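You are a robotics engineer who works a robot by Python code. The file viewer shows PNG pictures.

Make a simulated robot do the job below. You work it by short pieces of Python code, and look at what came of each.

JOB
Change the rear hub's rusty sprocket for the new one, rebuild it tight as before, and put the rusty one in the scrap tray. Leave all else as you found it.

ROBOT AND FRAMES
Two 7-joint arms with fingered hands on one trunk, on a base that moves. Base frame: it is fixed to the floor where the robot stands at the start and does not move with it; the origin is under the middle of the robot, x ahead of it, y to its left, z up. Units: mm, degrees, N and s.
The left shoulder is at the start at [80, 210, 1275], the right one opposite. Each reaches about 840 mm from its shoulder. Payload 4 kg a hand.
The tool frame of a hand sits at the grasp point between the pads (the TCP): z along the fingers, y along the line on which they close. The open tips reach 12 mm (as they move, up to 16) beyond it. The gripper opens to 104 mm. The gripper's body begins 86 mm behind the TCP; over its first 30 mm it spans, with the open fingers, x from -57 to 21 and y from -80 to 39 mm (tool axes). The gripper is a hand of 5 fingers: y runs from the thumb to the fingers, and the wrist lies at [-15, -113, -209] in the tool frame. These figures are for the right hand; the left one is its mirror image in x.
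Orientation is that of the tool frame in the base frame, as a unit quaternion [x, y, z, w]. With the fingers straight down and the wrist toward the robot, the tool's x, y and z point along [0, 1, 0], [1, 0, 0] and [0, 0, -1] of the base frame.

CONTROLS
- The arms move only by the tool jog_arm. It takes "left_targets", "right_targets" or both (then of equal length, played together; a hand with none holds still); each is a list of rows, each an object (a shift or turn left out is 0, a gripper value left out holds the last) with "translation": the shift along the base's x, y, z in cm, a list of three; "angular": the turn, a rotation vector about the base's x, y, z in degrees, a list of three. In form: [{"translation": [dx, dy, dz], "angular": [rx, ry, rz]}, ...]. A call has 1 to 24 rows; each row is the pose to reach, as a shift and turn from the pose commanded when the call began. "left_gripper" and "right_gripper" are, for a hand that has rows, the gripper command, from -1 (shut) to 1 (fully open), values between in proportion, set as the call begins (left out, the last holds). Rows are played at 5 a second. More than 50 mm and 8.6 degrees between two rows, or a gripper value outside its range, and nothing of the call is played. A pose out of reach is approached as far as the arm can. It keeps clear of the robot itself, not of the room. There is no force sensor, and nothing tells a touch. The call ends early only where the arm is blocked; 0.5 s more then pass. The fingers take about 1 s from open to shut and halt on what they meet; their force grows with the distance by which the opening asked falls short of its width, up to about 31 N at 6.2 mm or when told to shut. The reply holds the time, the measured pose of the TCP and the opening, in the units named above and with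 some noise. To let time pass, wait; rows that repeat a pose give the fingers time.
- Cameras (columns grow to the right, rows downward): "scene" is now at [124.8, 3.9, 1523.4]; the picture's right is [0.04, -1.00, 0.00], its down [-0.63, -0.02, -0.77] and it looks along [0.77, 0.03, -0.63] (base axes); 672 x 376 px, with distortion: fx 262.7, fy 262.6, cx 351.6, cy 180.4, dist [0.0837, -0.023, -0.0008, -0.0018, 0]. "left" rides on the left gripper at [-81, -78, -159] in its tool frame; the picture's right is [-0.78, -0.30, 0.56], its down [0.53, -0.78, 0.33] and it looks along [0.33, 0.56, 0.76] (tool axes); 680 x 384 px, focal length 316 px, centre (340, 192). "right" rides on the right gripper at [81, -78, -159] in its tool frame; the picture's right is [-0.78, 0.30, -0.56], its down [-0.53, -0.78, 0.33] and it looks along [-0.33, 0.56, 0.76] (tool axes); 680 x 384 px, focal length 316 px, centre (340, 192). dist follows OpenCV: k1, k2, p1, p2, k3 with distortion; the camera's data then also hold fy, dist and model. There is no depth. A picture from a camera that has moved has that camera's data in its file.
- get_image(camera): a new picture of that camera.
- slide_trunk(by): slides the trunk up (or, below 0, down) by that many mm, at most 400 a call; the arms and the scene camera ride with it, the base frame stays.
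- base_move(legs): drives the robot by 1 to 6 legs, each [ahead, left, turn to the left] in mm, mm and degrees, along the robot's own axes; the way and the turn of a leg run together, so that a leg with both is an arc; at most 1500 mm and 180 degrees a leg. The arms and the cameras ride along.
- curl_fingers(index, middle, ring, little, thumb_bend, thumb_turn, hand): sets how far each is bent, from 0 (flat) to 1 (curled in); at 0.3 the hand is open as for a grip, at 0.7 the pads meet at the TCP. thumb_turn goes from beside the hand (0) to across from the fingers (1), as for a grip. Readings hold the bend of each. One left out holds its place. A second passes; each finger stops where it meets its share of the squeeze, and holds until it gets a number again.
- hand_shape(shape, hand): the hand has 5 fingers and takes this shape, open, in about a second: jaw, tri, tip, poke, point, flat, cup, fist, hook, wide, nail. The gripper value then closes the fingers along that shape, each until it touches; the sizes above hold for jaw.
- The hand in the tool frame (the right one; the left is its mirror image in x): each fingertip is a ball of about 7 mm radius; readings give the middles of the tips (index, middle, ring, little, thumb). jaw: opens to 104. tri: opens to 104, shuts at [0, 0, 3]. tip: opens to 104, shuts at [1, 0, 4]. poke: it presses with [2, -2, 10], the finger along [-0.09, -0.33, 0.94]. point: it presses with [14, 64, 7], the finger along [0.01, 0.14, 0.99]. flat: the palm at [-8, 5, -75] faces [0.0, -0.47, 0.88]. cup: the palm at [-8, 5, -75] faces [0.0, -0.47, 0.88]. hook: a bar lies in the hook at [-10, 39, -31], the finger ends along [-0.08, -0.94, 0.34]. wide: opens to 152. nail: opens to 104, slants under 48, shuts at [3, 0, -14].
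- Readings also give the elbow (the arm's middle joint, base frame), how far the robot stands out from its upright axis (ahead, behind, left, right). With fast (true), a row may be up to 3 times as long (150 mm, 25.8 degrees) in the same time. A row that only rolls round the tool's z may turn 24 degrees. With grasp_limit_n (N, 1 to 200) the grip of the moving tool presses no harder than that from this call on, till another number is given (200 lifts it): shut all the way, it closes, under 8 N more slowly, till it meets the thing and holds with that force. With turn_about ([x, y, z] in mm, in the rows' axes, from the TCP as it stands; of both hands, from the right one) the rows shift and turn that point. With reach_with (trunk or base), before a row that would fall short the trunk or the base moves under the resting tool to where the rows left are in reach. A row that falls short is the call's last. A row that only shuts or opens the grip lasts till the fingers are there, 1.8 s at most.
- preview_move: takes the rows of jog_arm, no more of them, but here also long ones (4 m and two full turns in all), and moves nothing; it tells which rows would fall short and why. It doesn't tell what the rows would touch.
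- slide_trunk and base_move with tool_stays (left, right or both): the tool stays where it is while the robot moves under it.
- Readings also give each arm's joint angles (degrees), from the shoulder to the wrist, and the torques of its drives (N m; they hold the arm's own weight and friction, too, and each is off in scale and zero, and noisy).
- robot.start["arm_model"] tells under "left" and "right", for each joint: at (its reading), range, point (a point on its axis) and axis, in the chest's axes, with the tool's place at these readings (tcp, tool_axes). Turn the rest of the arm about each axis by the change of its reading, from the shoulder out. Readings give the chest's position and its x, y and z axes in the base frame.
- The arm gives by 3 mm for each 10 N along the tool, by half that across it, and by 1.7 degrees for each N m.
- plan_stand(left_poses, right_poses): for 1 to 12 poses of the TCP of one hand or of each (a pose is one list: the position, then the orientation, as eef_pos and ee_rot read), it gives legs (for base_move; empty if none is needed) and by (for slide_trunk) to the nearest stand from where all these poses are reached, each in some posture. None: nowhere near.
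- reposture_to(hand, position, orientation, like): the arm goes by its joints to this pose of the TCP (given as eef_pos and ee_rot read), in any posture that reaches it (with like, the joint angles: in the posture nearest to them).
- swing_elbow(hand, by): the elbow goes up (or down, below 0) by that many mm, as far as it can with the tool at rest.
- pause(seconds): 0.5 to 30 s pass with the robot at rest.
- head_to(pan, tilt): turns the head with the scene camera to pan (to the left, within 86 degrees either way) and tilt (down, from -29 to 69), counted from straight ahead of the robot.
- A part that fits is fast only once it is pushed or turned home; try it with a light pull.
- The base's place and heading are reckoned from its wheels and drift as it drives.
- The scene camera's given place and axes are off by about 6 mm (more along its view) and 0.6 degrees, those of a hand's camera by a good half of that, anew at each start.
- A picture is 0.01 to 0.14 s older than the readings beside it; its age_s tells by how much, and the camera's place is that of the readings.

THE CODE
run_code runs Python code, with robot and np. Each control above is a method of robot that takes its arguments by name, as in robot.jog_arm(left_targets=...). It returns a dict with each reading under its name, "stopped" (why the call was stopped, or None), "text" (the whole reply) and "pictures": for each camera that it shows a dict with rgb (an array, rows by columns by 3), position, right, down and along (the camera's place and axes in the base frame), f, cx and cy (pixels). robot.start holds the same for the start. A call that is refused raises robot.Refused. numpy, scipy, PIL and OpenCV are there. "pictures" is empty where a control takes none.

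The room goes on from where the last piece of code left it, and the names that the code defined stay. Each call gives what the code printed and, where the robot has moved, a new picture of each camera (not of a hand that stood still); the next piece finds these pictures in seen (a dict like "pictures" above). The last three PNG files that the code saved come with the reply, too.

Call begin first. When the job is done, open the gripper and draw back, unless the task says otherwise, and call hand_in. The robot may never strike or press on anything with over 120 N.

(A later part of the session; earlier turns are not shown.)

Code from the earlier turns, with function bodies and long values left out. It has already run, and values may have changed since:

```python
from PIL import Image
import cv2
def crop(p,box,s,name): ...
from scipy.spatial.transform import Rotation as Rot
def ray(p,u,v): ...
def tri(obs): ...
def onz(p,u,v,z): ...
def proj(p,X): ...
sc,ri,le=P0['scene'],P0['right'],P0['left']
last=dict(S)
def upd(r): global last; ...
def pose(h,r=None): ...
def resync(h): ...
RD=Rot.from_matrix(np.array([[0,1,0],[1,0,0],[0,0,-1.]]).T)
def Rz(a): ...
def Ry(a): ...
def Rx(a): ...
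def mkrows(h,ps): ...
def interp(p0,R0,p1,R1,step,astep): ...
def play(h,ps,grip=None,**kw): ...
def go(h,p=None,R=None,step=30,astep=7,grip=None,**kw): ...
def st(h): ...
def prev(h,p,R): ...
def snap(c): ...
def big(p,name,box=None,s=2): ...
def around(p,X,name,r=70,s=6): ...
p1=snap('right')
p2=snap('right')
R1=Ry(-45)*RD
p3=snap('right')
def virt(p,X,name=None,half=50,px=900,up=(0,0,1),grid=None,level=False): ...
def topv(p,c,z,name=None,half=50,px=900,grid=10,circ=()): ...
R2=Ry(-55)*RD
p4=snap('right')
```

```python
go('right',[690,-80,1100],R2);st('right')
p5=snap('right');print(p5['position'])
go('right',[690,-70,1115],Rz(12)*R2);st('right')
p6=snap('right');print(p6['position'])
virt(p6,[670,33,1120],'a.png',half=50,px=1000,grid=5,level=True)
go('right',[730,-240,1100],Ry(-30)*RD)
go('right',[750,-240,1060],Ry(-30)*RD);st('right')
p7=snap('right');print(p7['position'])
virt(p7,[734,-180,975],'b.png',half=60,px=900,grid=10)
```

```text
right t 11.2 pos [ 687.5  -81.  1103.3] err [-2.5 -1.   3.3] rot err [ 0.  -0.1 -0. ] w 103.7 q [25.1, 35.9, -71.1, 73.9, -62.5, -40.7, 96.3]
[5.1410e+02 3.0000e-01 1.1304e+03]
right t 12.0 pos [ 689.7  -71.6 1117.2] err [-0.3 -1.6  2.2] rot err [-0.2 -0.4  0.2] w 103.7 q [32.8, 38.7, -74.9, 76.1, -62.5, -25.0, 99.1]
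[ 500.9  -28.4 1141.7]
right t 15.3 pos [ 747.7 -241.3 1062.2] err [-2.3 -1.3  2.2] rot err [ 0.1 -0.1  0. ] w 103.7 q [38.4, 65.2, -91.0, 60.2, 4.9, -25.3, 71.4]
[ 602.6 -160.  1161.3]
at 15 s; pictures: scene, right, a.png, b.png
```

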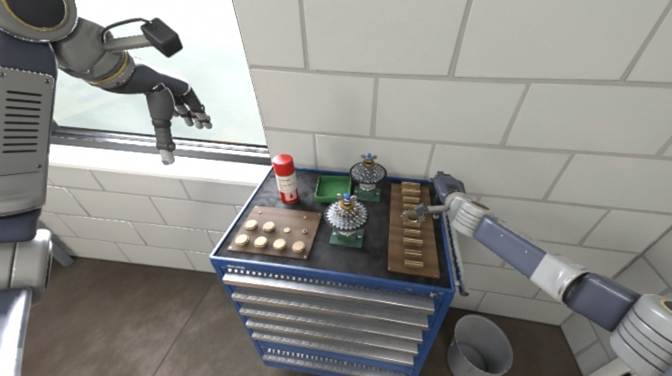

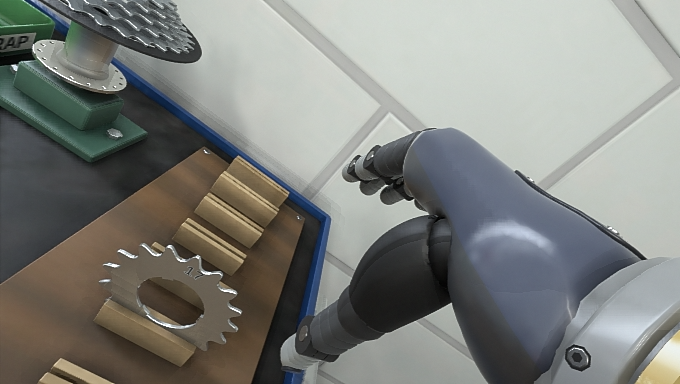

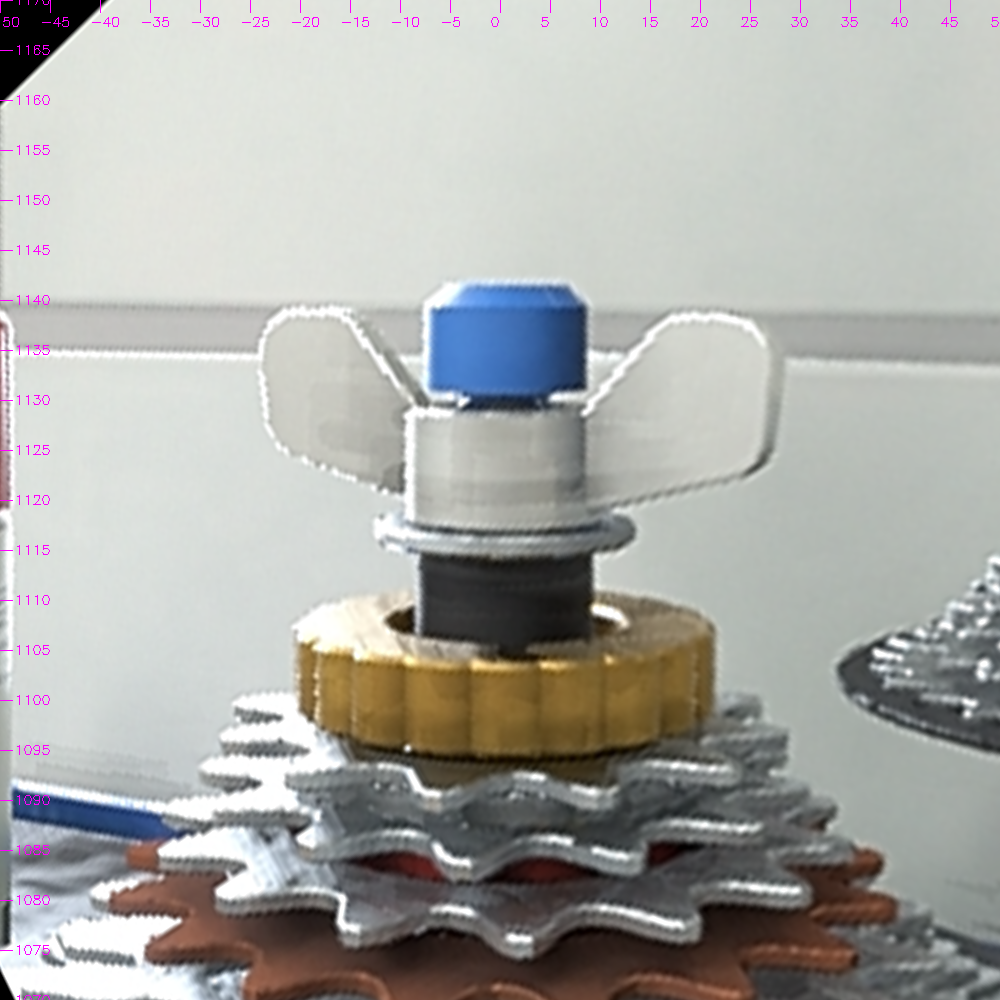

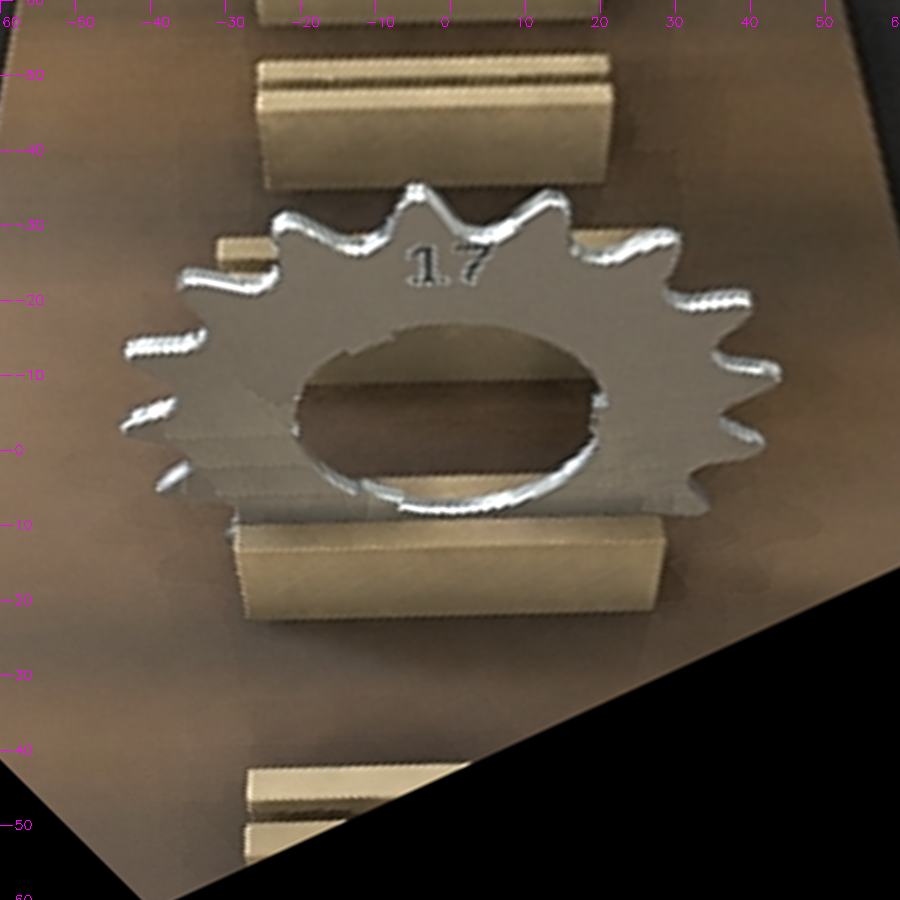

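```python
go('right',[700,-200,1230],RD)
cal=[]
for pos,R in [([700,-150,1200],RD),([690,-20,1240],Rz(40)*RD),([650,40,1240],Rz(80)*RD),([640,20,1260],Rz(10)*Rx(15)*RD),([680,-20,1230],Rz(-35)*RD),([620,-60,1300],Rz(15)*Ry(-15)*RD)]:
    t=prev('right',pos,R)
    if not t.startswith('every'): print(pos,t[:200]);continue
    go('right',pos,R);robot.pause(seconds=0.5);st('right');cal.append(snap('right'))
go('right',[560,-220,1300],RD)
for pos,R in [([650,250,1260],RD),([640,330,1150],RD),([660,110,1230],RD),([690,90,1240],Rz(-40)*RD),([650,30,1240],Rz(-80)*RD),([680,90,1230],Rz(35)*RD),([620,150,1280],Rz(-15)*Ry(-15)*RD)]:
    t=prev('left',pos,R)
    if not t.startswith('every'): print(pos,t[:200]);continue
    if pos[1]==110: go('left',[640,300,1240])
    go('left',pos,R);robot.pause(seconds=0.5);st('left');cal.append(snap('left'))
def sheet(ps,name,cols=2):
    ims=[p['rgb'] for p in ps]
    while len(ims)%cols: ims.append(np.zeros_like(ims[0]))
    Image.fromarray(np.vstack([np.hstack(ims[i:i+cols]) for i in range(0,len(ims),cols)])).save(name)
sheet([p for p in cal if p['cam']=='right'],'a.png');sheet([p for p in cal if p['cam']=='left'],'b.png')
```

```text
right t 19.2 pos [ 698.6 -148.4 1203. ] err [-1.4  1.6  3. ] rot err [-0.2 -0.3  0.2] w 103.7 q [24.2, 95.6, -92.4, 58.7, 72.7, -60.8, 40.4]
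right t 21.9 pos [ 689.1  -19.4 1242.5] err [-0.9  0.6  2.5] rot err [ 0.3 -0.2  0.2] w 103.7 q [10.9, 93.0, -79.6, 44.4, 89.3, -62.2, -7.6]
right t 24.2 pos [ 648.9   40.1 1243.7] err [-1.1  0.1  3.7] rot err [0.1 0.2 0.2] w 103.7 q [-2.6, 92.0, -67.7, 23.3, 100.9, -79.1, -56.0]
right t 27.3 pos [ 638.9   19.7 1263.2] err [-1.1 -0.3  3.2] rot err [-0.3 -0.3 -0.4] w 103.7 q [15.9, 98.2, -85.0, 66.1, 79.1, -61.2, 49.2]
right t 29.8 pos [ 679.3  -19.6 1233.1] err [-0.7  0.4  3.1] rot err [-0.1  0.1  0. ] w 103.7 q [-6.7, 100.2, -99.0, 39.0, 66.7, -85.8, 80.8]
right t 32.4 pos [ 618.2  -59.4 1301.8] err [-1.8  0.6  1.8] rot err [ 0.2 -0.1 -0.1] w 103.7 q [32.2, 105.4, -86.2, 88.5, 66.0, -57.3, 53.1]
left t 37.7 pos [ 648.2  248.1 1260.6] err [-1.8 -1.9  0.6] rot err [0. 0. 0.] w 103.8 q [33.2, 76.6, -48.1, 72.0, 45.2, -88.5, 20.3]
left t 39.8 pos [ 636.6  329.8 1150.4] err [-3.4 -0.2  0.4] rot err [0. 0. 0.] w 103.8 q [44.7, 62.4, -51.4, 72.8, 42.9, -76.3, 9.0]
left t 43.4 pos [ 657.2  109.8 1232.5] err [-2.8 -0.2  2.5] rot err [ 0.1 -0.1  0. ] w 103.8 q [16.9, 76.1, -53.6, 69.3, 37.9, -87.3, 35.6]
left t 46.1 pos [ 687.6   89.1 1239.7] err [-2.4 -0.9 -0.3] rot err [-0.3 -0.2 -0. ] w 103.8 q [13.6, 80.1, -45.2, 48.8, 61.0, -78.2, -16.6]
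left t 48.3 pos [ 647.2   29.5 1240.9] err [-2.8 -0.5  0.9] rot err [ 0.   0.  -0.2] w 103.8 q [3.9, 84.8, -41.3, 31.9, 76.2, -89.3, -57.3]
left t 52.5 pos [ 676.5   89.4 1228.9] err [-3.5 -0.6 -1.1] rot err [ 0.2 -0.1  0.1] w 103.8 q [1.8, 81.7, -55.5, 51.8, 23.9, -98.6, 67.5]
left t 55.7 pos [ 616.4  150.3 1279.8] err [-3.6  0.3 -0.2] rot err [ 0.2 -0.2  0.3] w 103.8 q [35.4, 70.3, -52.7, 93.0, 44.6, -78.4, 23.2]
at 56 s; pictures: scene, right, left, a.png, b.png
```

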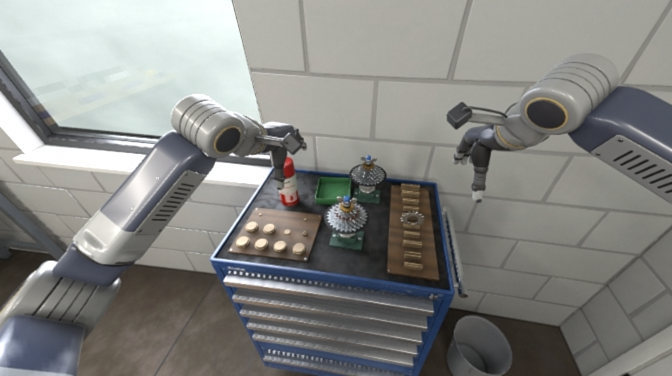

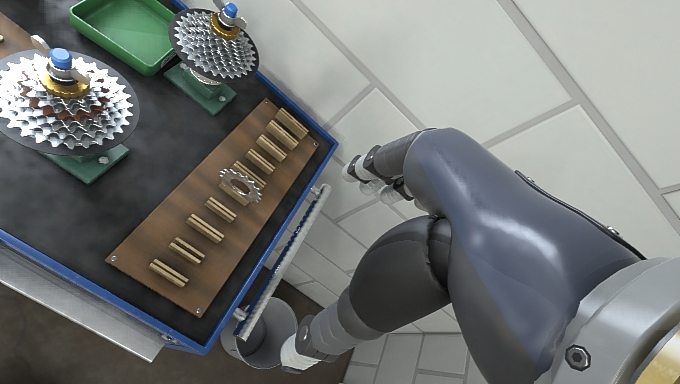

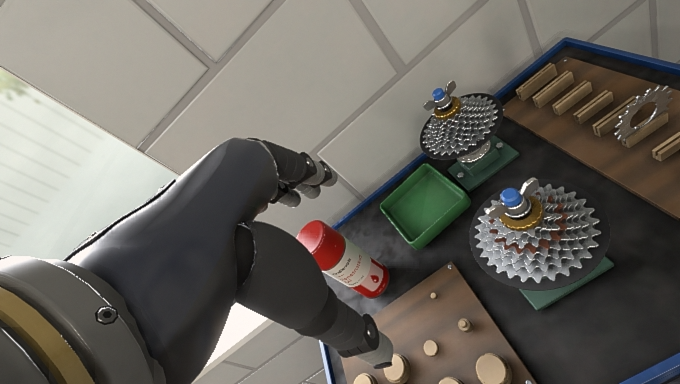

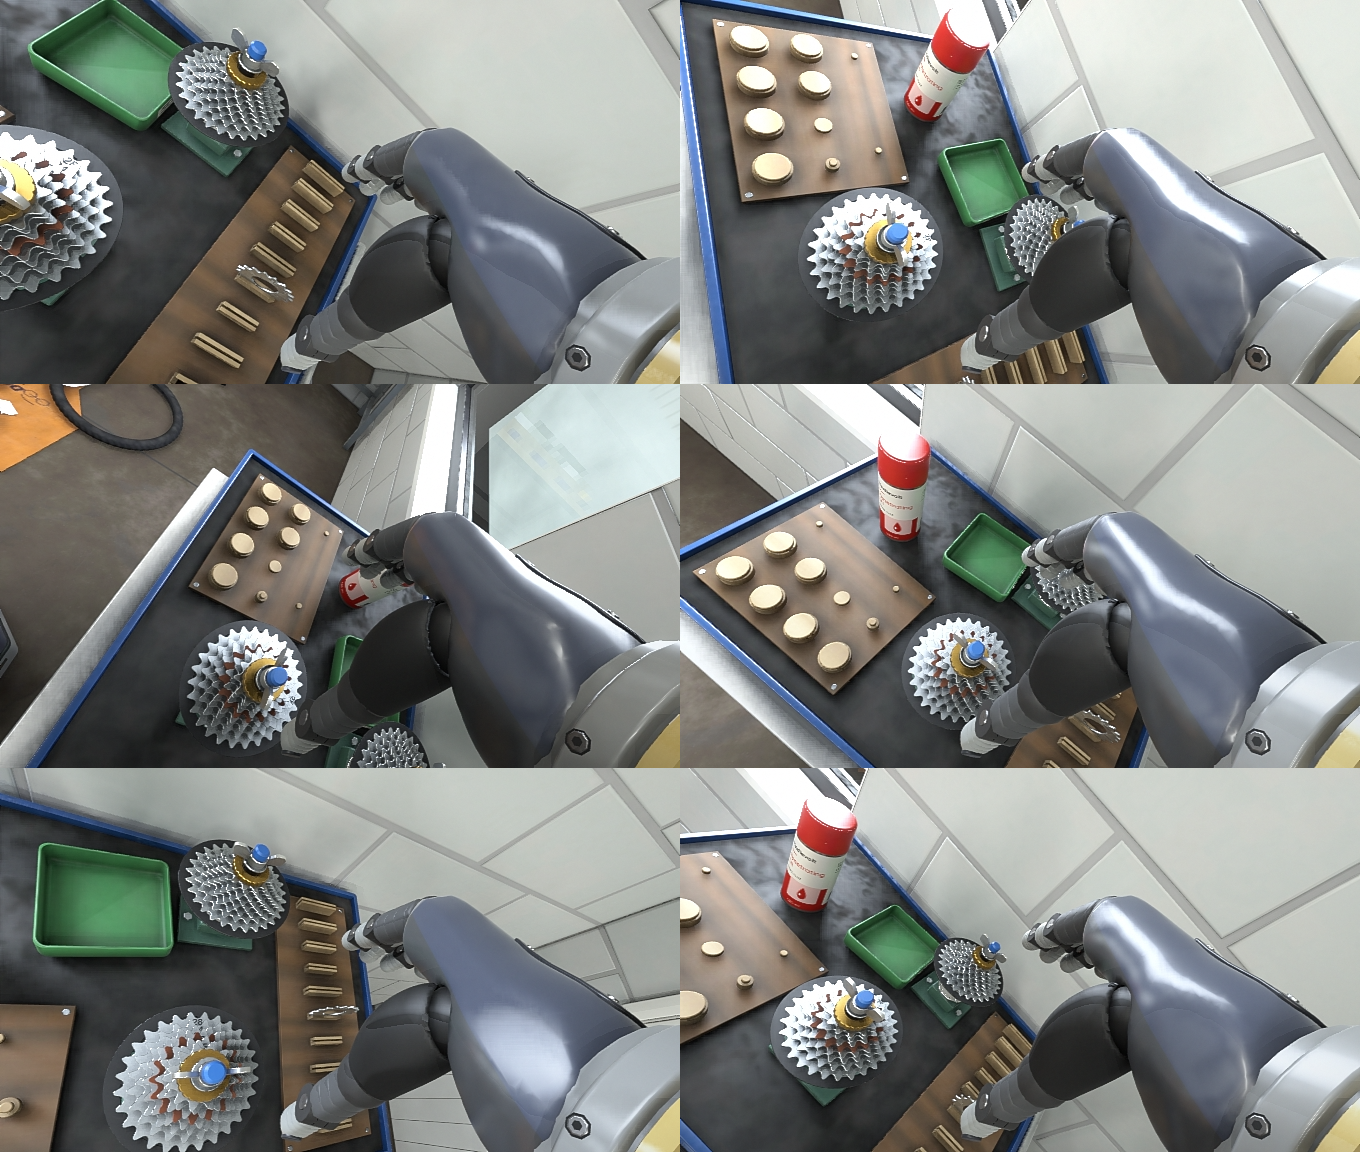

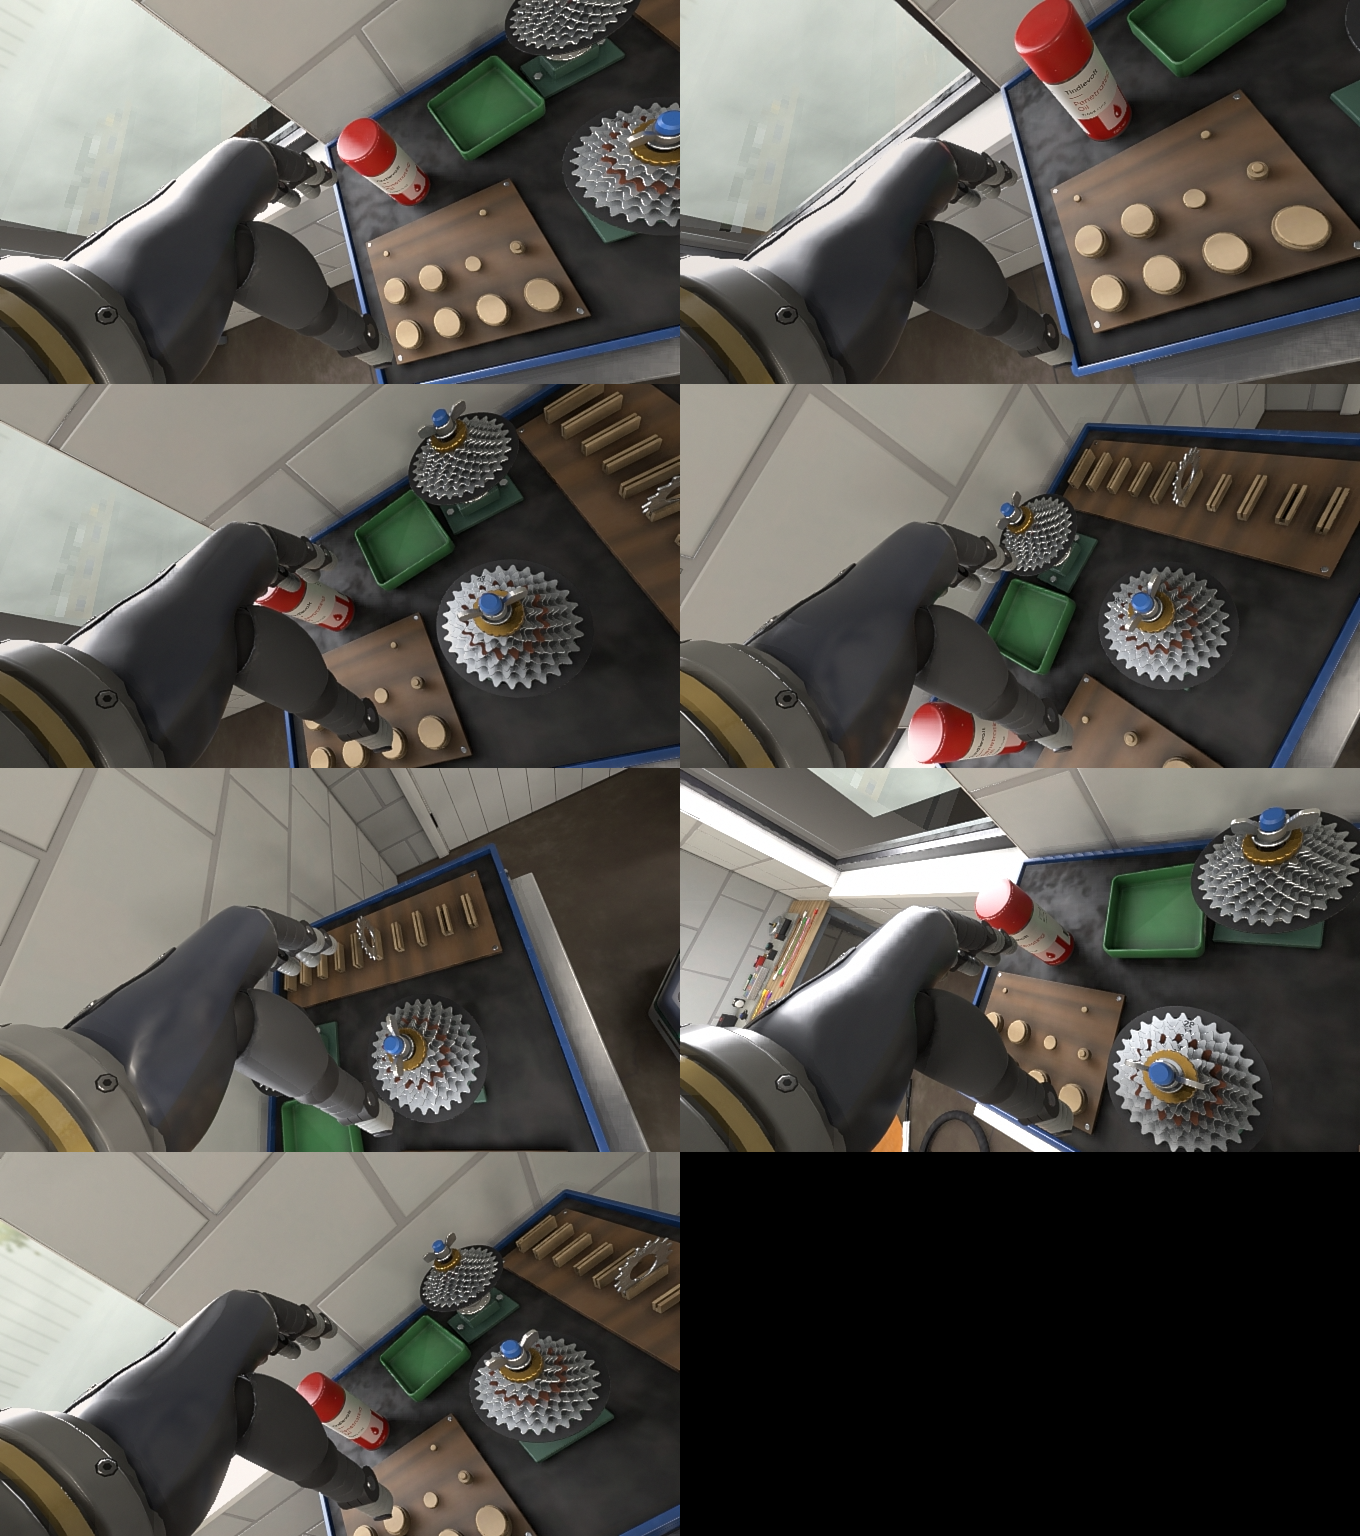

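```python
c=cal
pts={}
pts['s1']=tri([(c[1],40,23),(c[3],22,187),(c[7],417,324),(c[6],401,357)])
pts['s2']=tri([(c[1],69,195),(c[3],153,303),(c[6],580,311),(c[8],463,365)])
pts['s3']=tri([(c[1],219,180),(c[3],250,213),(c[6],506,184),(c[7],558,97)])
pts['s4']=tri([(c[1],189,45),(c[6],369,245),(c[7],375,190)])
pts['r1']=tri([(ri,389/3,767/3),(c[9],646,186),(c[10],495,181)])
pts['r2']=tri([(ri,647/3,929/3),(c[10],474,108)])
pts['r3']=tri([(ri,842/3,290/3),(p7,206,151),(c[0],293,150)])
pts['r4']=tri([(ri,989/3,421/3),(p7,301,218)])
pts['cap']=tri([(c[1],216,234),(c[2],276,293),(c[4],212,305),(c[8],491,221),(c[10],394,277)])
pts['cap2']=tri([(c[0],257,50),(c[4],260,85),(c[8],441,33),(c[11],592,51)])
for k,v in pts.items():print(k,v)
views=[ri,le,p1,p2,p3,p4,p5,p6,p7]+cal
ri['cam']='right';le['cam']='left'
def blob(p,X,kind):
    u,v=proj(p,X)[0];D=np.linalg.norm(X-p['position'])
    if (X-p['position'])@p['along']<30: return None
    r=int(316*(16 if kind=='cap' else 10)/((X-p['position'])@p['along']))+4
    if u<8 or v<8 or u>672 or v>376: return None
    x0,y0=max(0,int(u)-r),max(0,int(v)-r)
    im=p['rgb'][y0:int(v)+r+1,x0:int(u)+r+1].astype(float)
    if kind=='cap':
        s=(im[...,2]-im[...,0])/(im.sum(2)/3+20);m=s>0.5;w=m*1.
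    else:
        s=(im[...,2]-im[...,0])/(im.sum(2)/3+10);g=im.mean(2)
        m=(s>-0.2)&(g>np.median(g)*1.05);w=m*1.
    n,lab,stt,cen=cv2.connectedComponentsWithStats(m.astype(np.uint8))
    if n<2:return None
    best=min(range(1,n),key=lambda i:np.linalg.norm(cen[i]+[x0+.5-u,y0+.5-v])-2*np.sqrt(stt[i,4])*(kind=='cap'))
    a=stt[best];
    if a[0]==0 or a[1]==0 or a[0]+a[2]==m.shape[1] or a[1]+a[3]==m.shape[0] or a[4]<5:return None
    return cen[best]+[x0+.5,y0+.5]
obs=[];tiles=[]
for i,p in enumerate(views):
    for k,(X,_) in pts.items():
        b=blob(p,X,'cap' if k.startswith('cap') else 's')
        if b is None: continue
        obs.append((i,k,b))
        M=np.array([[4,0,48-4*b[0]+1.5],[0,4,48-4*b[1]+1.5]],float)
        t=cv2.warpAffine(p['rgb'],M,(96,96),flags=cv2.INTER_CUBIC)
        cv2.circle(t,(48,48),1,(255,0,0),-1);cv2.putText(t,'%d %d%s'%(len(obs)-1,i,k),(1,12),0,.4,(0,255,0),1);tiles.append({'rgb':t})
sheet(tiles,'a.png',12);print(len(obs))
```

```text
s1 (array([610.2, 364.8, 977.9]), [1.0, 1.2, 1.1, 2.1])
s2 (array([583.7, 148.1, 962.3]), [0.6, 1.1, 0.5, 0.8])
s3 (array([753.6, 127.5, 961.7]), [4.1, 3.5, 1.1, 0.8])
s4 (array([779.7, 350. , 968.2]), [3.3, 2.9, 0.4])
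r1 (array([557.8, -94.4, 967. ]), [0.3, 1.3, 1.6])
r2 (array([ 542.7, -221.4,  960.9]), [0.3, 0.3])
r3 (array([ 922.7, -139.3,  971.5]), [0.8, 1.2, 0.4])
r4 (array([ 910.2, -265.5,  969.8]), [0.0, 0.0])
cap (array([ 663.3,   28.6, 1131.6]), [0.4, 1.3, 1.0, 2.6, 2.4])
cap2 (array([ 865.6,  -33.8, 1134.9]), [2.4, 2.8, 3.5, 1.8])
77
at 56 s; pictures: a.png
```

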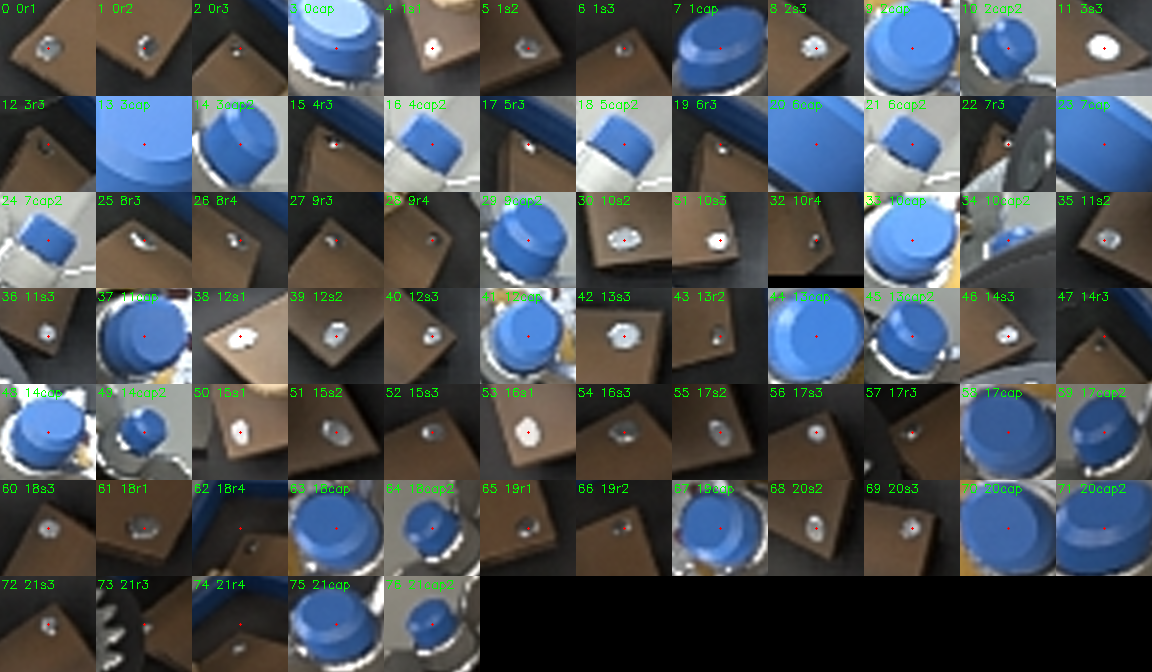

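```python
from scipy.optimize import least_squares
bad={3,20,22,34,62,73,74}
ob=[o for j,o in enumerate(obs) if j not in bad]
names=list(pts)
def corr(p,x,d=None):
    M=np.stack([p['right'],p['down'],p['along']],1);U,_,Vt=np.linalg.svd(M);M=U@Vt
    pos=np.array(p['position'])+M@x[:3];M=M@Rot.from_rotvec(x[3:6],degrees=True).as_matrix()
    if d is not None: pos=pos+d[:3];M=Rot.from_rotvec(d[3:6],degrees=True).as_matrix()@M
    q=dict(p);q.update(position=pos,right=M[:,0],down=M[:,1],along=M[:,2],f=p['f']*(1+x[6]/100));return q
def unpack(z):
    return {'right':z[:7],'left':z[7:14]},z[14:14+3*len(names)].reshape(-1,3),z[14+3*len(names):].reshape(-1,6)
def res(z,sp=0.4,sr=0.08,sf=0.3):
    C,X,D=unpack(z);V=[corr(p,C[p['cam']],D[i]) for i,p in enumerate(views)];r=[]
    for i,k,b in ob: r+=list((proj(V[i],X[names.index(k)])[0]-b)/(0.4 if k[0]!='r' else 0.7))
    for h in C: r+=list(C[h]/[3,3,3,.5,.5,.5,sf])
    r+=list((D/[sp,sp,sp,sr,sr,sr]).ravel())
    return np.array(r)
z0=np.r_[np.zeros(14),np.array([pts[k][0] for k in names]).ravel(),np.zeros(6*len(views))]
sol=least_squares(res,z0,loss='soft_l1',max_nfev=15)
C,X,D=unpack(sol.x);np.set_printoptions(suppress=True,precision=2,linewidth=150)
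print(C);print({k:x.round(1).tolist() for k,x in zip(names,X)});print(D);print(np.sqrt((sol.fun[:2*len(ob)]**2).mean()))
```

```text
{'right': array([ 0.56,  1.79,  1.81,  0.13, -0.25, -0.29,  0.31]), 'left': array([ 1.66, -0.2 , -4.92,  0.18, -0.3 , -0.08, -0.46])}
{'s1': [608.7, 365.7, 974.4], 's2': [583.0, 145.0, 964.5], 's3': [753.5, 125.1, 966.4], 's4': [779.7, 350.0, 968.2], 'r1': [555.4, -96.7, 967.9], 'r2': [540.3, -222.4, 964.2], 'r3': [922.9, -139.5, 968.6], 'r4': [908.3, -263.3, 968.4], 'cap': [662.8, 27.8, 1134.8], 'cap2': [865.4, -35.6, 1135.1]}
[[-0.12 -0.08 -0.01 -0.04  0.05  0.  ]
 [-0.16  0.02 -0.07  0.04  0.06 -0.04]
 [ 0.42  0.05 -0.05  0.03 -0.05 -0.01]
 [ 0.53  0.63  0.36  0.04 -0.06  0.07]
 [ 0.02 -0.27 -0.17  0.01  0.03 -0.06]
 [ 0.04 -0.   -0.17 -0.02  0.03 -0.  ]
 [-0.05  0.05 -0.13 -0.02  0.04 -0.  ]
 [ 0.15 -0.55 -0.24 -0.03 -0.02 -0.04]
 [-0.06  0.13 -0.1   0.03  0.03  0.03]
 [ 0.13  0.07  0.15 -0.01 -0.1   0.02]
 [-0.17  0.44 -0.    0.02  0.06  0.06]
 [ 0.42  0.2   0.11  0.1  -0.02  0.01]
 [-0.11 -0.37  0.07 -0.05  0.02 -0.02]
 [-0.13  0.12 -0.16  0.05 -0.03 -0.05]
 [-0.07 -0.04 -0.04 -0.01  0.01 -0.03]
 [ 0.14 -0.05  0.11 -0.01 -0.07 -0.02]
 [-0.04 -0.07 -0.14 -0.02  0.02  0.03]
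 [ 0.39 -0.17  0.21 -0.02 -0.13 -0.02]
 [-0.04  0.07  0.04 -0.01 -0.04  0.01]
 [-0.03  0.16 -0.09 -0.06  0.01  0.  ]
 [-0.34  0.29  0.09  0.06  0.03  0.06]
 [-0.07 -0.46  0.02 -0.15  0.03 -0.05]]
0.8098253395683686
at 56 s; pictures: none, as the robot has not moved
```

```python
CAL=dict(C)
def cc(p): return corr(p,CAL[p['cam']])
def look(c): return cc(snap(c))
go('left',[640,300,1200],RD,grip=-0.8)
R3=Ry(-55)*RD
print(prev('left',[680,290,1060],R3))
go('left',[660,290,1120],R3)
go('left',[670,290,1055],R3);st('left')
q1=look('left');print(q1['position'])
virt(q1,[650,240,980],'a.png',half=110,px=1100,grid=10)
topv(cc(cal[7]),[680,245],985,'b.png',half=130,px=1040,grid=20);
```

```text
every row is in reach
left fingertips at the last pose, as now bent (base frame): [[686.0, 284.0, 1066.0], [687.0, 301.0, 1068.0], [685.0, 317.0, 1071.0], [676.0, 333.0, 1080.0], [672.0, 290.0, 1049.0]]
left t 61.0 pos [ 665.7  289.1 1055.1] err [-4.3 -0.9  0.1] rot err [-0.1 -0.3 -0.1] w 11.0 q [54.6, 22.2, -57.7, 70.3, 10.2, 9.5, 8.6]
[ 486.77  205.27 1081.03]
at 61 s; pictures: scene, left, a.png, b.png
```

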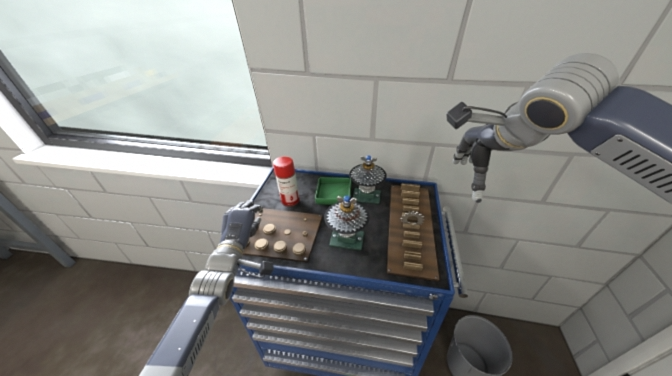

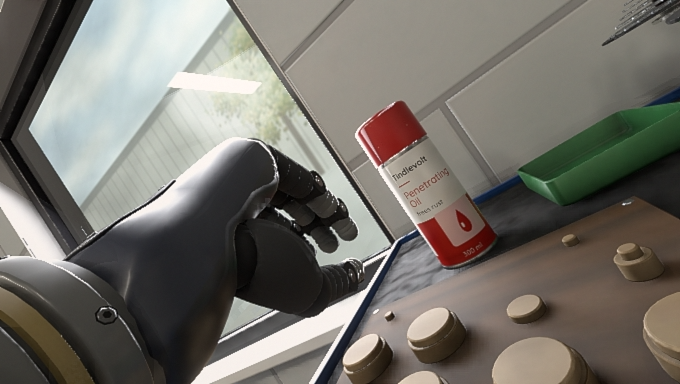

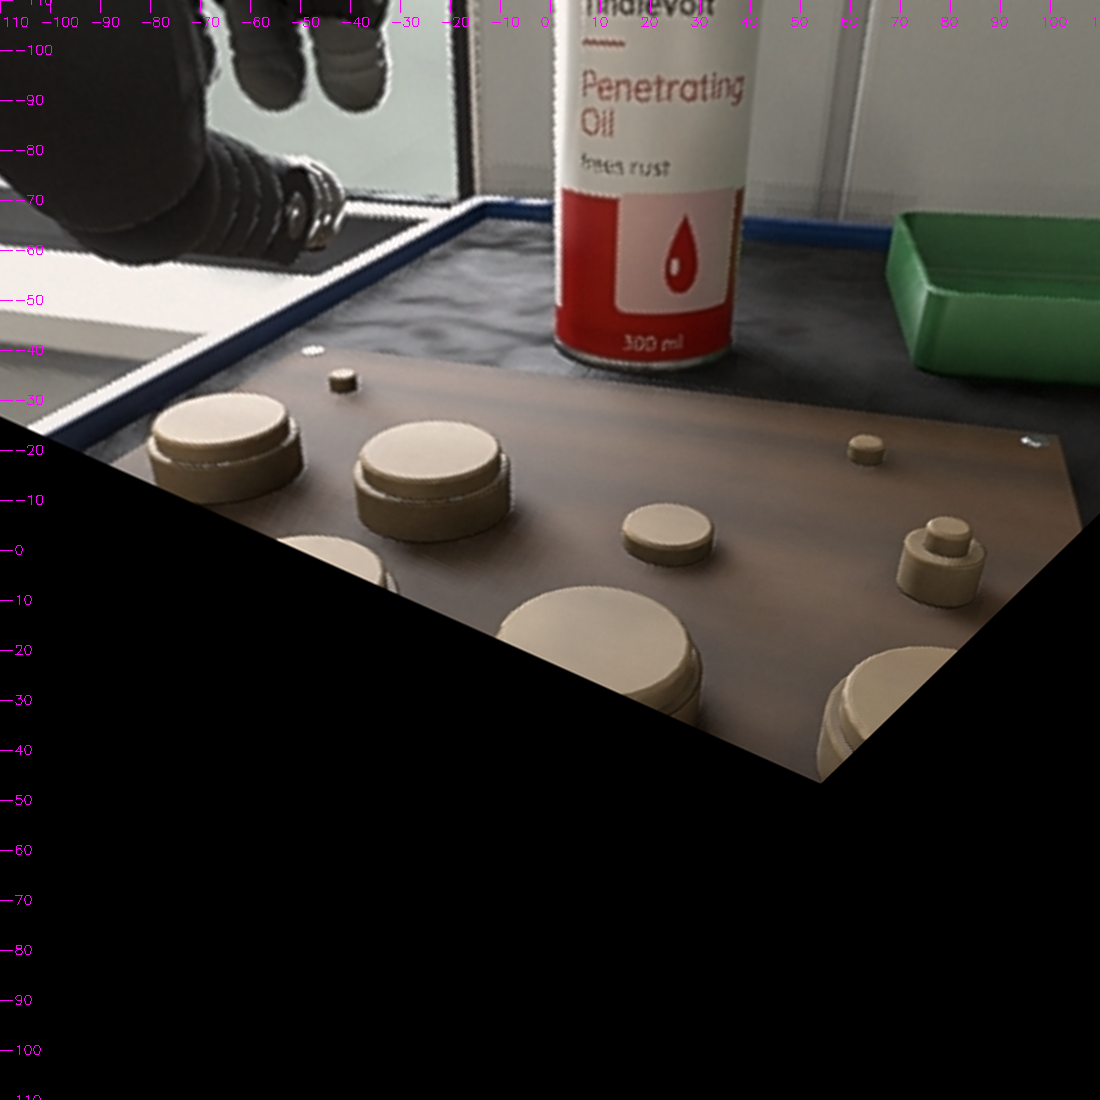

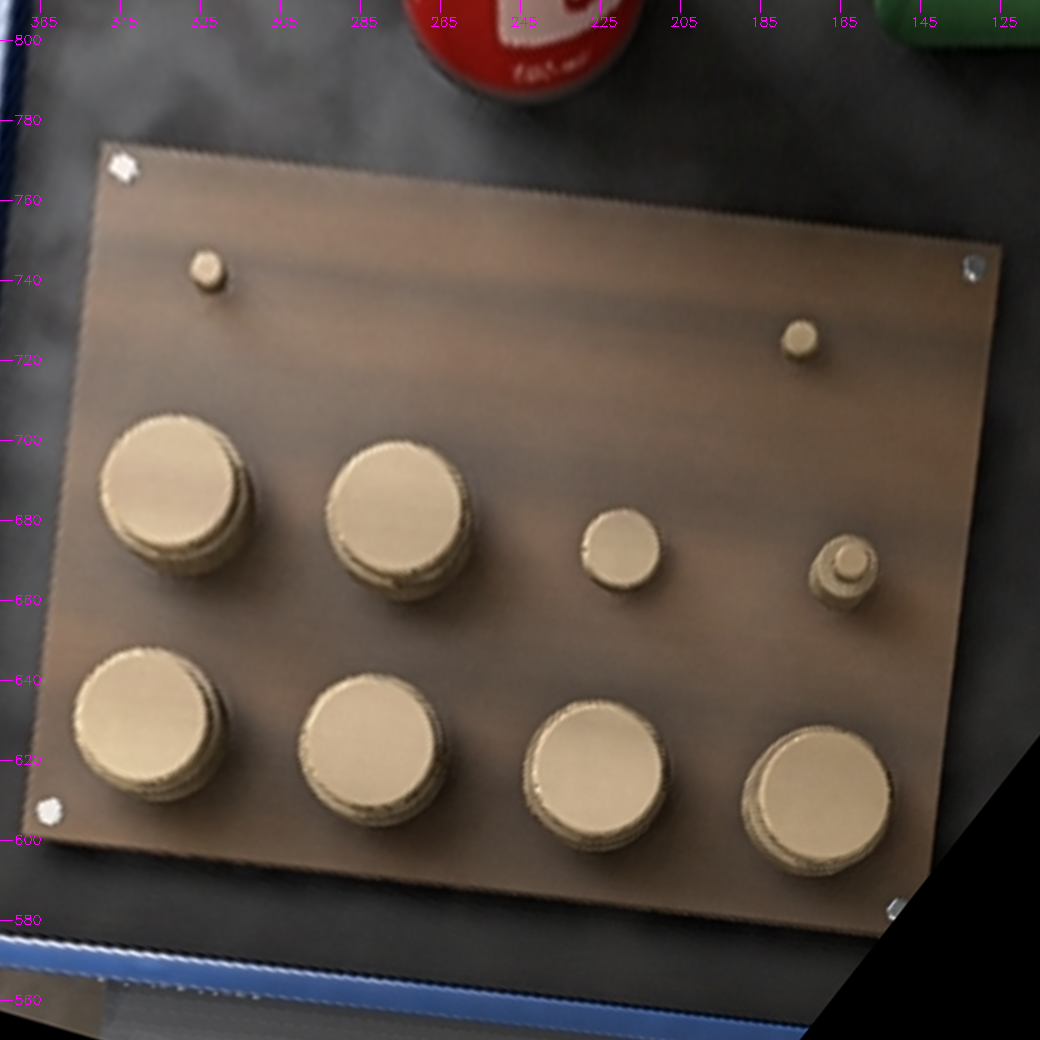

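```python
go('left',[640,290,1150],R3)
go('left',[600,200,1230],RD)
HUB=np.array([662.8,27.8])
for sh in('tri','tip','nail'):
    r=upd(robot.hand_shape(shape=sh,hand='left'))
    for g in (1,0.5,0.2,-0.1,-0.4,-0.7,-1):
        go('left',grip=g);go('left')
        print(sh,g,last['left_width'],last['left_fingertips'],last['left_bend'])
```

```text
tri 1 102.8 [[-9.4, 55.9, 3.9], [8.3, 59.1, 3.3], [25.3, -6.6, -54.8], [36.0, -7.7, -62.3], [0.0, -58.7, 2.2]] [0.32, 0.3, 0.95, 0.96, 0.3, 0.97]
tri 0.5 77.2 [[-9.1, 46.3, 3.9], [9.9, 46.2, 4.5], [25.3, -6.6, -54.8], [37.1, -7.4, -62.0], [0.3, -47.2, 3.3]] [0.4, 0.4, 0.95, 0.96, 0.41, 0.99]
tri 0.2 61.7 [[-8.9, 37.6, 4.2], [9.4, 37.8, 4.0], [25.3, -6.6, -54.8], [37.7, -8.8, -61.0], [0.0, -39.8, 2.6]] [0.46, 0.46, 0.95, 0.96, 0.47, 0.99]
tri -0.1 45.6 [[-9.3, 31.5, 4.1], [8.8, 30.9, 3.3], [25.3, -6.6, -54.8], [35.7, -8.2, -62.1], [-0.4, -31.7, 2.7]] [0.52, 0.52, 0.95, 0.96, 0.53, 1.0]
tri -0.4 28.4 [[-7.9, 21.9, 3.7], [9.0, 23.1, 3.4], [25.2, -6.6, -55.7], [36.3, -8.2, -61.3], [-0.5, -22.8, 3.4]] [0.58, 0.58, 0.95, 0.96, 0.59, 1.0]
tri -0.7 14.7 [[-8.5, 14.7, 4.3], [9.3, 15.3, 3.7], [25.2, -6.6, -55.7], [37.1, -7.6, -60.7], [0.1, -16.5, 2.6]] [0.64, 0.64, 0.95, 0.96, 0.65, 1.0]
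tri -1 0.0 [[-9.1, -0.1, 3.1], [9.1, 2.1, 1.7], [23.8, -8.4, -62.7], [36.3, -8.0, -68.7], [-0.1, 5.3, -0.4]] [0.71, 0.72, 1.0, 1.0, 0.72, 1.0]
tip 1 99.9 [[0.1, 53.7, 3.7], [8.7, -3.9, -46.9], [24.8, -7.1, -55.8], [37.7, -9.0, -61.9], [0.5, -59.1, 2.1]] [0.33, 0.93, 0.95, 0.97, 0.3, 0.97]
tip 0.5 79.9 [[-0.3, 46.1, 3.6], [8.7, -3.9, -46.9], [25.2, -7.1, -56.0], [37.1, -8.2, -62.4], [-0.2, -46.3, 2.5]] [0.39, 0.93, 0.95, 0.96, 0.39, 0.99]
tip 0.2 63.4 [[-0.1, 38.8, 4.1], [8.7, -3.9, -46.9], [25.2, -7.1, -56.0], [37.0, -8.1, -61.9], [0.0, -39.1, 2.7]] [0.45, 0.93, 0.95, 0.96, 0.47, 1.0]
tip -0.1 46.2 [[0.6, 29.4, 3.5], [8.7, -4.0, -46.8], [25.6, -7.3, -55.1], [36.8, -8.1, -61.7], [0.0, -30.3, 3.4]] [0.52, 0.93, 0.95, 0.96, 0.52, 1.0]
tip -0.4 31.4 [[-0.3, 22.3, 3.5], [8.7, -4.0, -46.8], [25.6, -7.3, -55.1], [35.6, -7.7, -61.7], [-0.2, -22.5, 3.1]] [0.58, 0.93, 0.95, 0.96, 0.58, 1.0]
tip -0.7 11.8 [[-1.1, 15.3, 3.8], [8.7, -4.0, -46.8], [24.9, -7.9, -55.2], [35.7, -8.2, -62.4], [0.4, -14.7, 2.9]] [0.63, 0.93, 0.95, 0.96, 0.66, 1.0]
tip -1 0.0 [[-2.0, 3.9, 4.3], [9.0, -4.3, -55.7], [24.8, -7.3, -63.3], [35.9, -7.0, -68.7], [4.7, 0.2, 0.7]] [0.7, 0.98, 1.0, 1.0, 0.71, 1.0]
nail 1 98.8 [[0.9, 58.4, 1.8], [8.5, -4.2, -47.3], [24.1, -8.0, -55.4], [35.7, -8.5, -61.6], [-0.5, -60.0, 2.0]] [0.31, 0.93, 0.95, 0.96, 0.33, 0.97]
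nail 0.5 76.9 [[-0.1, 46.1, 4.1], [9.0, -3.9, -47.0], [24.0, -6.9, -55.8], [35.3, -8.3, -61.3], [-0.1, -47.0, 3.2]] [0.4, 0.93, 0.95, 0.96, 0.4, 1.0]
nail 0.2 62.0 [[0.4, 38.3, -3.6], [8.6, -4.4, -46.9], [25.1, -6.4, -56.5], [35.9, -7.7, -62.9], [-0.2, -39.8, -3.8]] [0.49, 0.93, 0.95, 0.96, 0.38, 1.0]
nail -0.1 44.4 [[-1.0, 30.1, -14.0], [8.6, -4.4, -46.9], [25.0, -7.2, -56.0], [37.2, -7.4, -61.9], [-1.4, -30.7, -13.9]] [0.61, 0.93, 0.95, 0.96, 0.39, 1.0]
nail -0.4 31.6 [[-1.5, 23.1, -13.9], [8.6, -4.4, -46.9], [25.0, -6.7, -55.3], [36.2, -8.4, -62.5], [-1.7, -24.0, -14.9]] [0.7, 0.93, 0.95, 0.96, 0.5, 1.0]
nail -0.7 15.1 [[-3.9, 14.5, -14.6], [8.3, -4.4, -47.3], [24.4, -7.2, -54.5], [35.0, -8.8, -60.8], [-2.6, -15.4, -15.1]] [0.73, 0.93, 0.95, 0.96, 0.5, 1.0]
nail -1 0.0 [[-3.9, 3.4, -14.0], [8.7, -3.7, -54.5], [25.2, -6.7, -61.8], [35.6, -7.7, -67.2], [-1.8, -6.6, -15.3]] [0.77, 0.98, 0.99, 1.0, 0.52, 1.0]
at 100 s; pictures: scene, left
```

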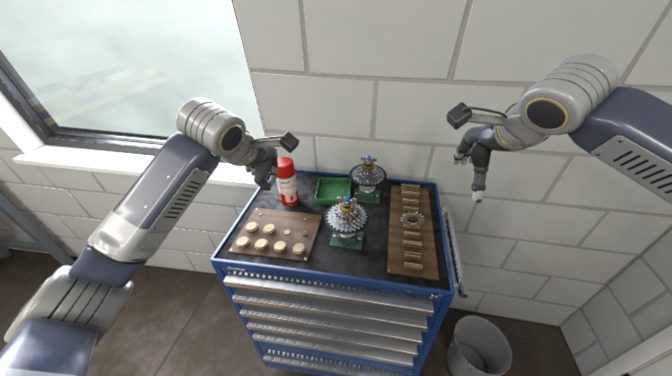

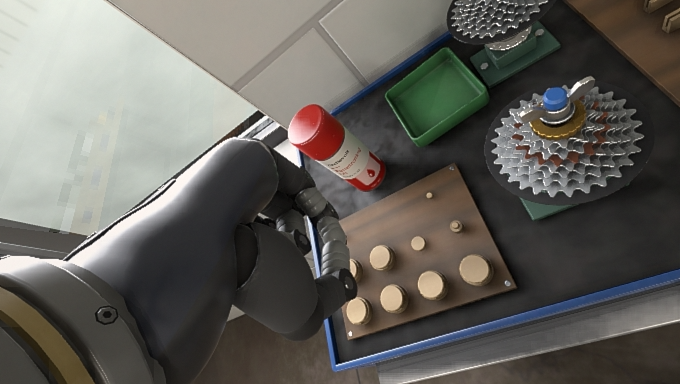

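```python
a=virt(cc(p4),[*HUB,1110],half=45,px=900,grid=5,level=True)
b=virt(cc(p6),[*HUB,1110],half=45,px=900,grid=5,level=True)
Image.fromarray(np.hstack([a,b])).save('a.png')
a=topv(cc(cal[4]),HUB,1136,half=40,px=800,grid=10,circ=(8,26))
b=topv(cc(cal[11]),HUB,1136,half=40,px=800,grid=10,circ=(8,26))
Image.fromarray(np.hstack([a,b])).save('b.png')
for yaw in (-150,-120,-90,60,90,120,150):
    t=prev('left',[*HUB,1130],Rz(yaw)*RD);print(yaw,t[:260].replace('\n',' | '))
```

```text
-150 left hand would fall short: row 1 (row 1: joint 4 at its end (1 is at the shoulder); short by 65.0 mm and 47.0 degrees; no clear posture reaches the last pose from here; it does with the base 200.0 mm ahead and 0.0 to the left; with reach_with the robot looks 
-120 left hand would fall short: row 1 (row 1: joint 4 at its end (1 is at the shoulder); short by 38.0 mm and 21.0 degrees; no clear posture reaches the last pose from here; it does with the base 100.0 mm ahead and 0.0 to the left; it does with the tool turned by 
-90 every row is in reach | left fingertips at the last pose, as now bent (base frame): [[656.0, 25.0, 1144.0], [668.0, 31.0, 1187.0], [685.0, 33.0, 1194.0], [697.0, 34.0, 1199.0], [658.0, 34.0, 1145.0]]
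60 every row is in reach | left fingertips at the last pose, as now bent (base frame): [[665.0, 28.0, 1144.0], [651.0, 29.0, 1187.0], [636.0, 36.0, 1194.0], [625.0, 41.0, 1199.0], [659.0, 21.0, 1145.0]]
90 left hand would fall short: row 1 (row 1: joint 4 at its end (1 is at the shoulder); short by 25.0 mm and 10.0 degrees; no clear posture reaches the last pose from here; it does with the base 100.0 mm ahead and 0.0 to the left; it does with the tool turned by 
120 left hand would fall short: row 1 (row 1: joint 4 at its end (1 is at the shoulder); short by 54.0 mm and 31.0 degrees; no clear posture reaches the last pose from here; it does with the base 200.0 mm ahead and 0.0 to the left; with reach_with the robot looks 
150 left hand would fall short: row 1 (row 1: joint 4 at its end (1 is at the shoulder); short by 76.0 mm and 54.0 degrees; no clear posture reaches the last pose from here; it does with the base 200.0 mm ahead and 0.0 to the left; with reach_with the robot looks
at 102 s; pictures: scene, a.png, b.png
```

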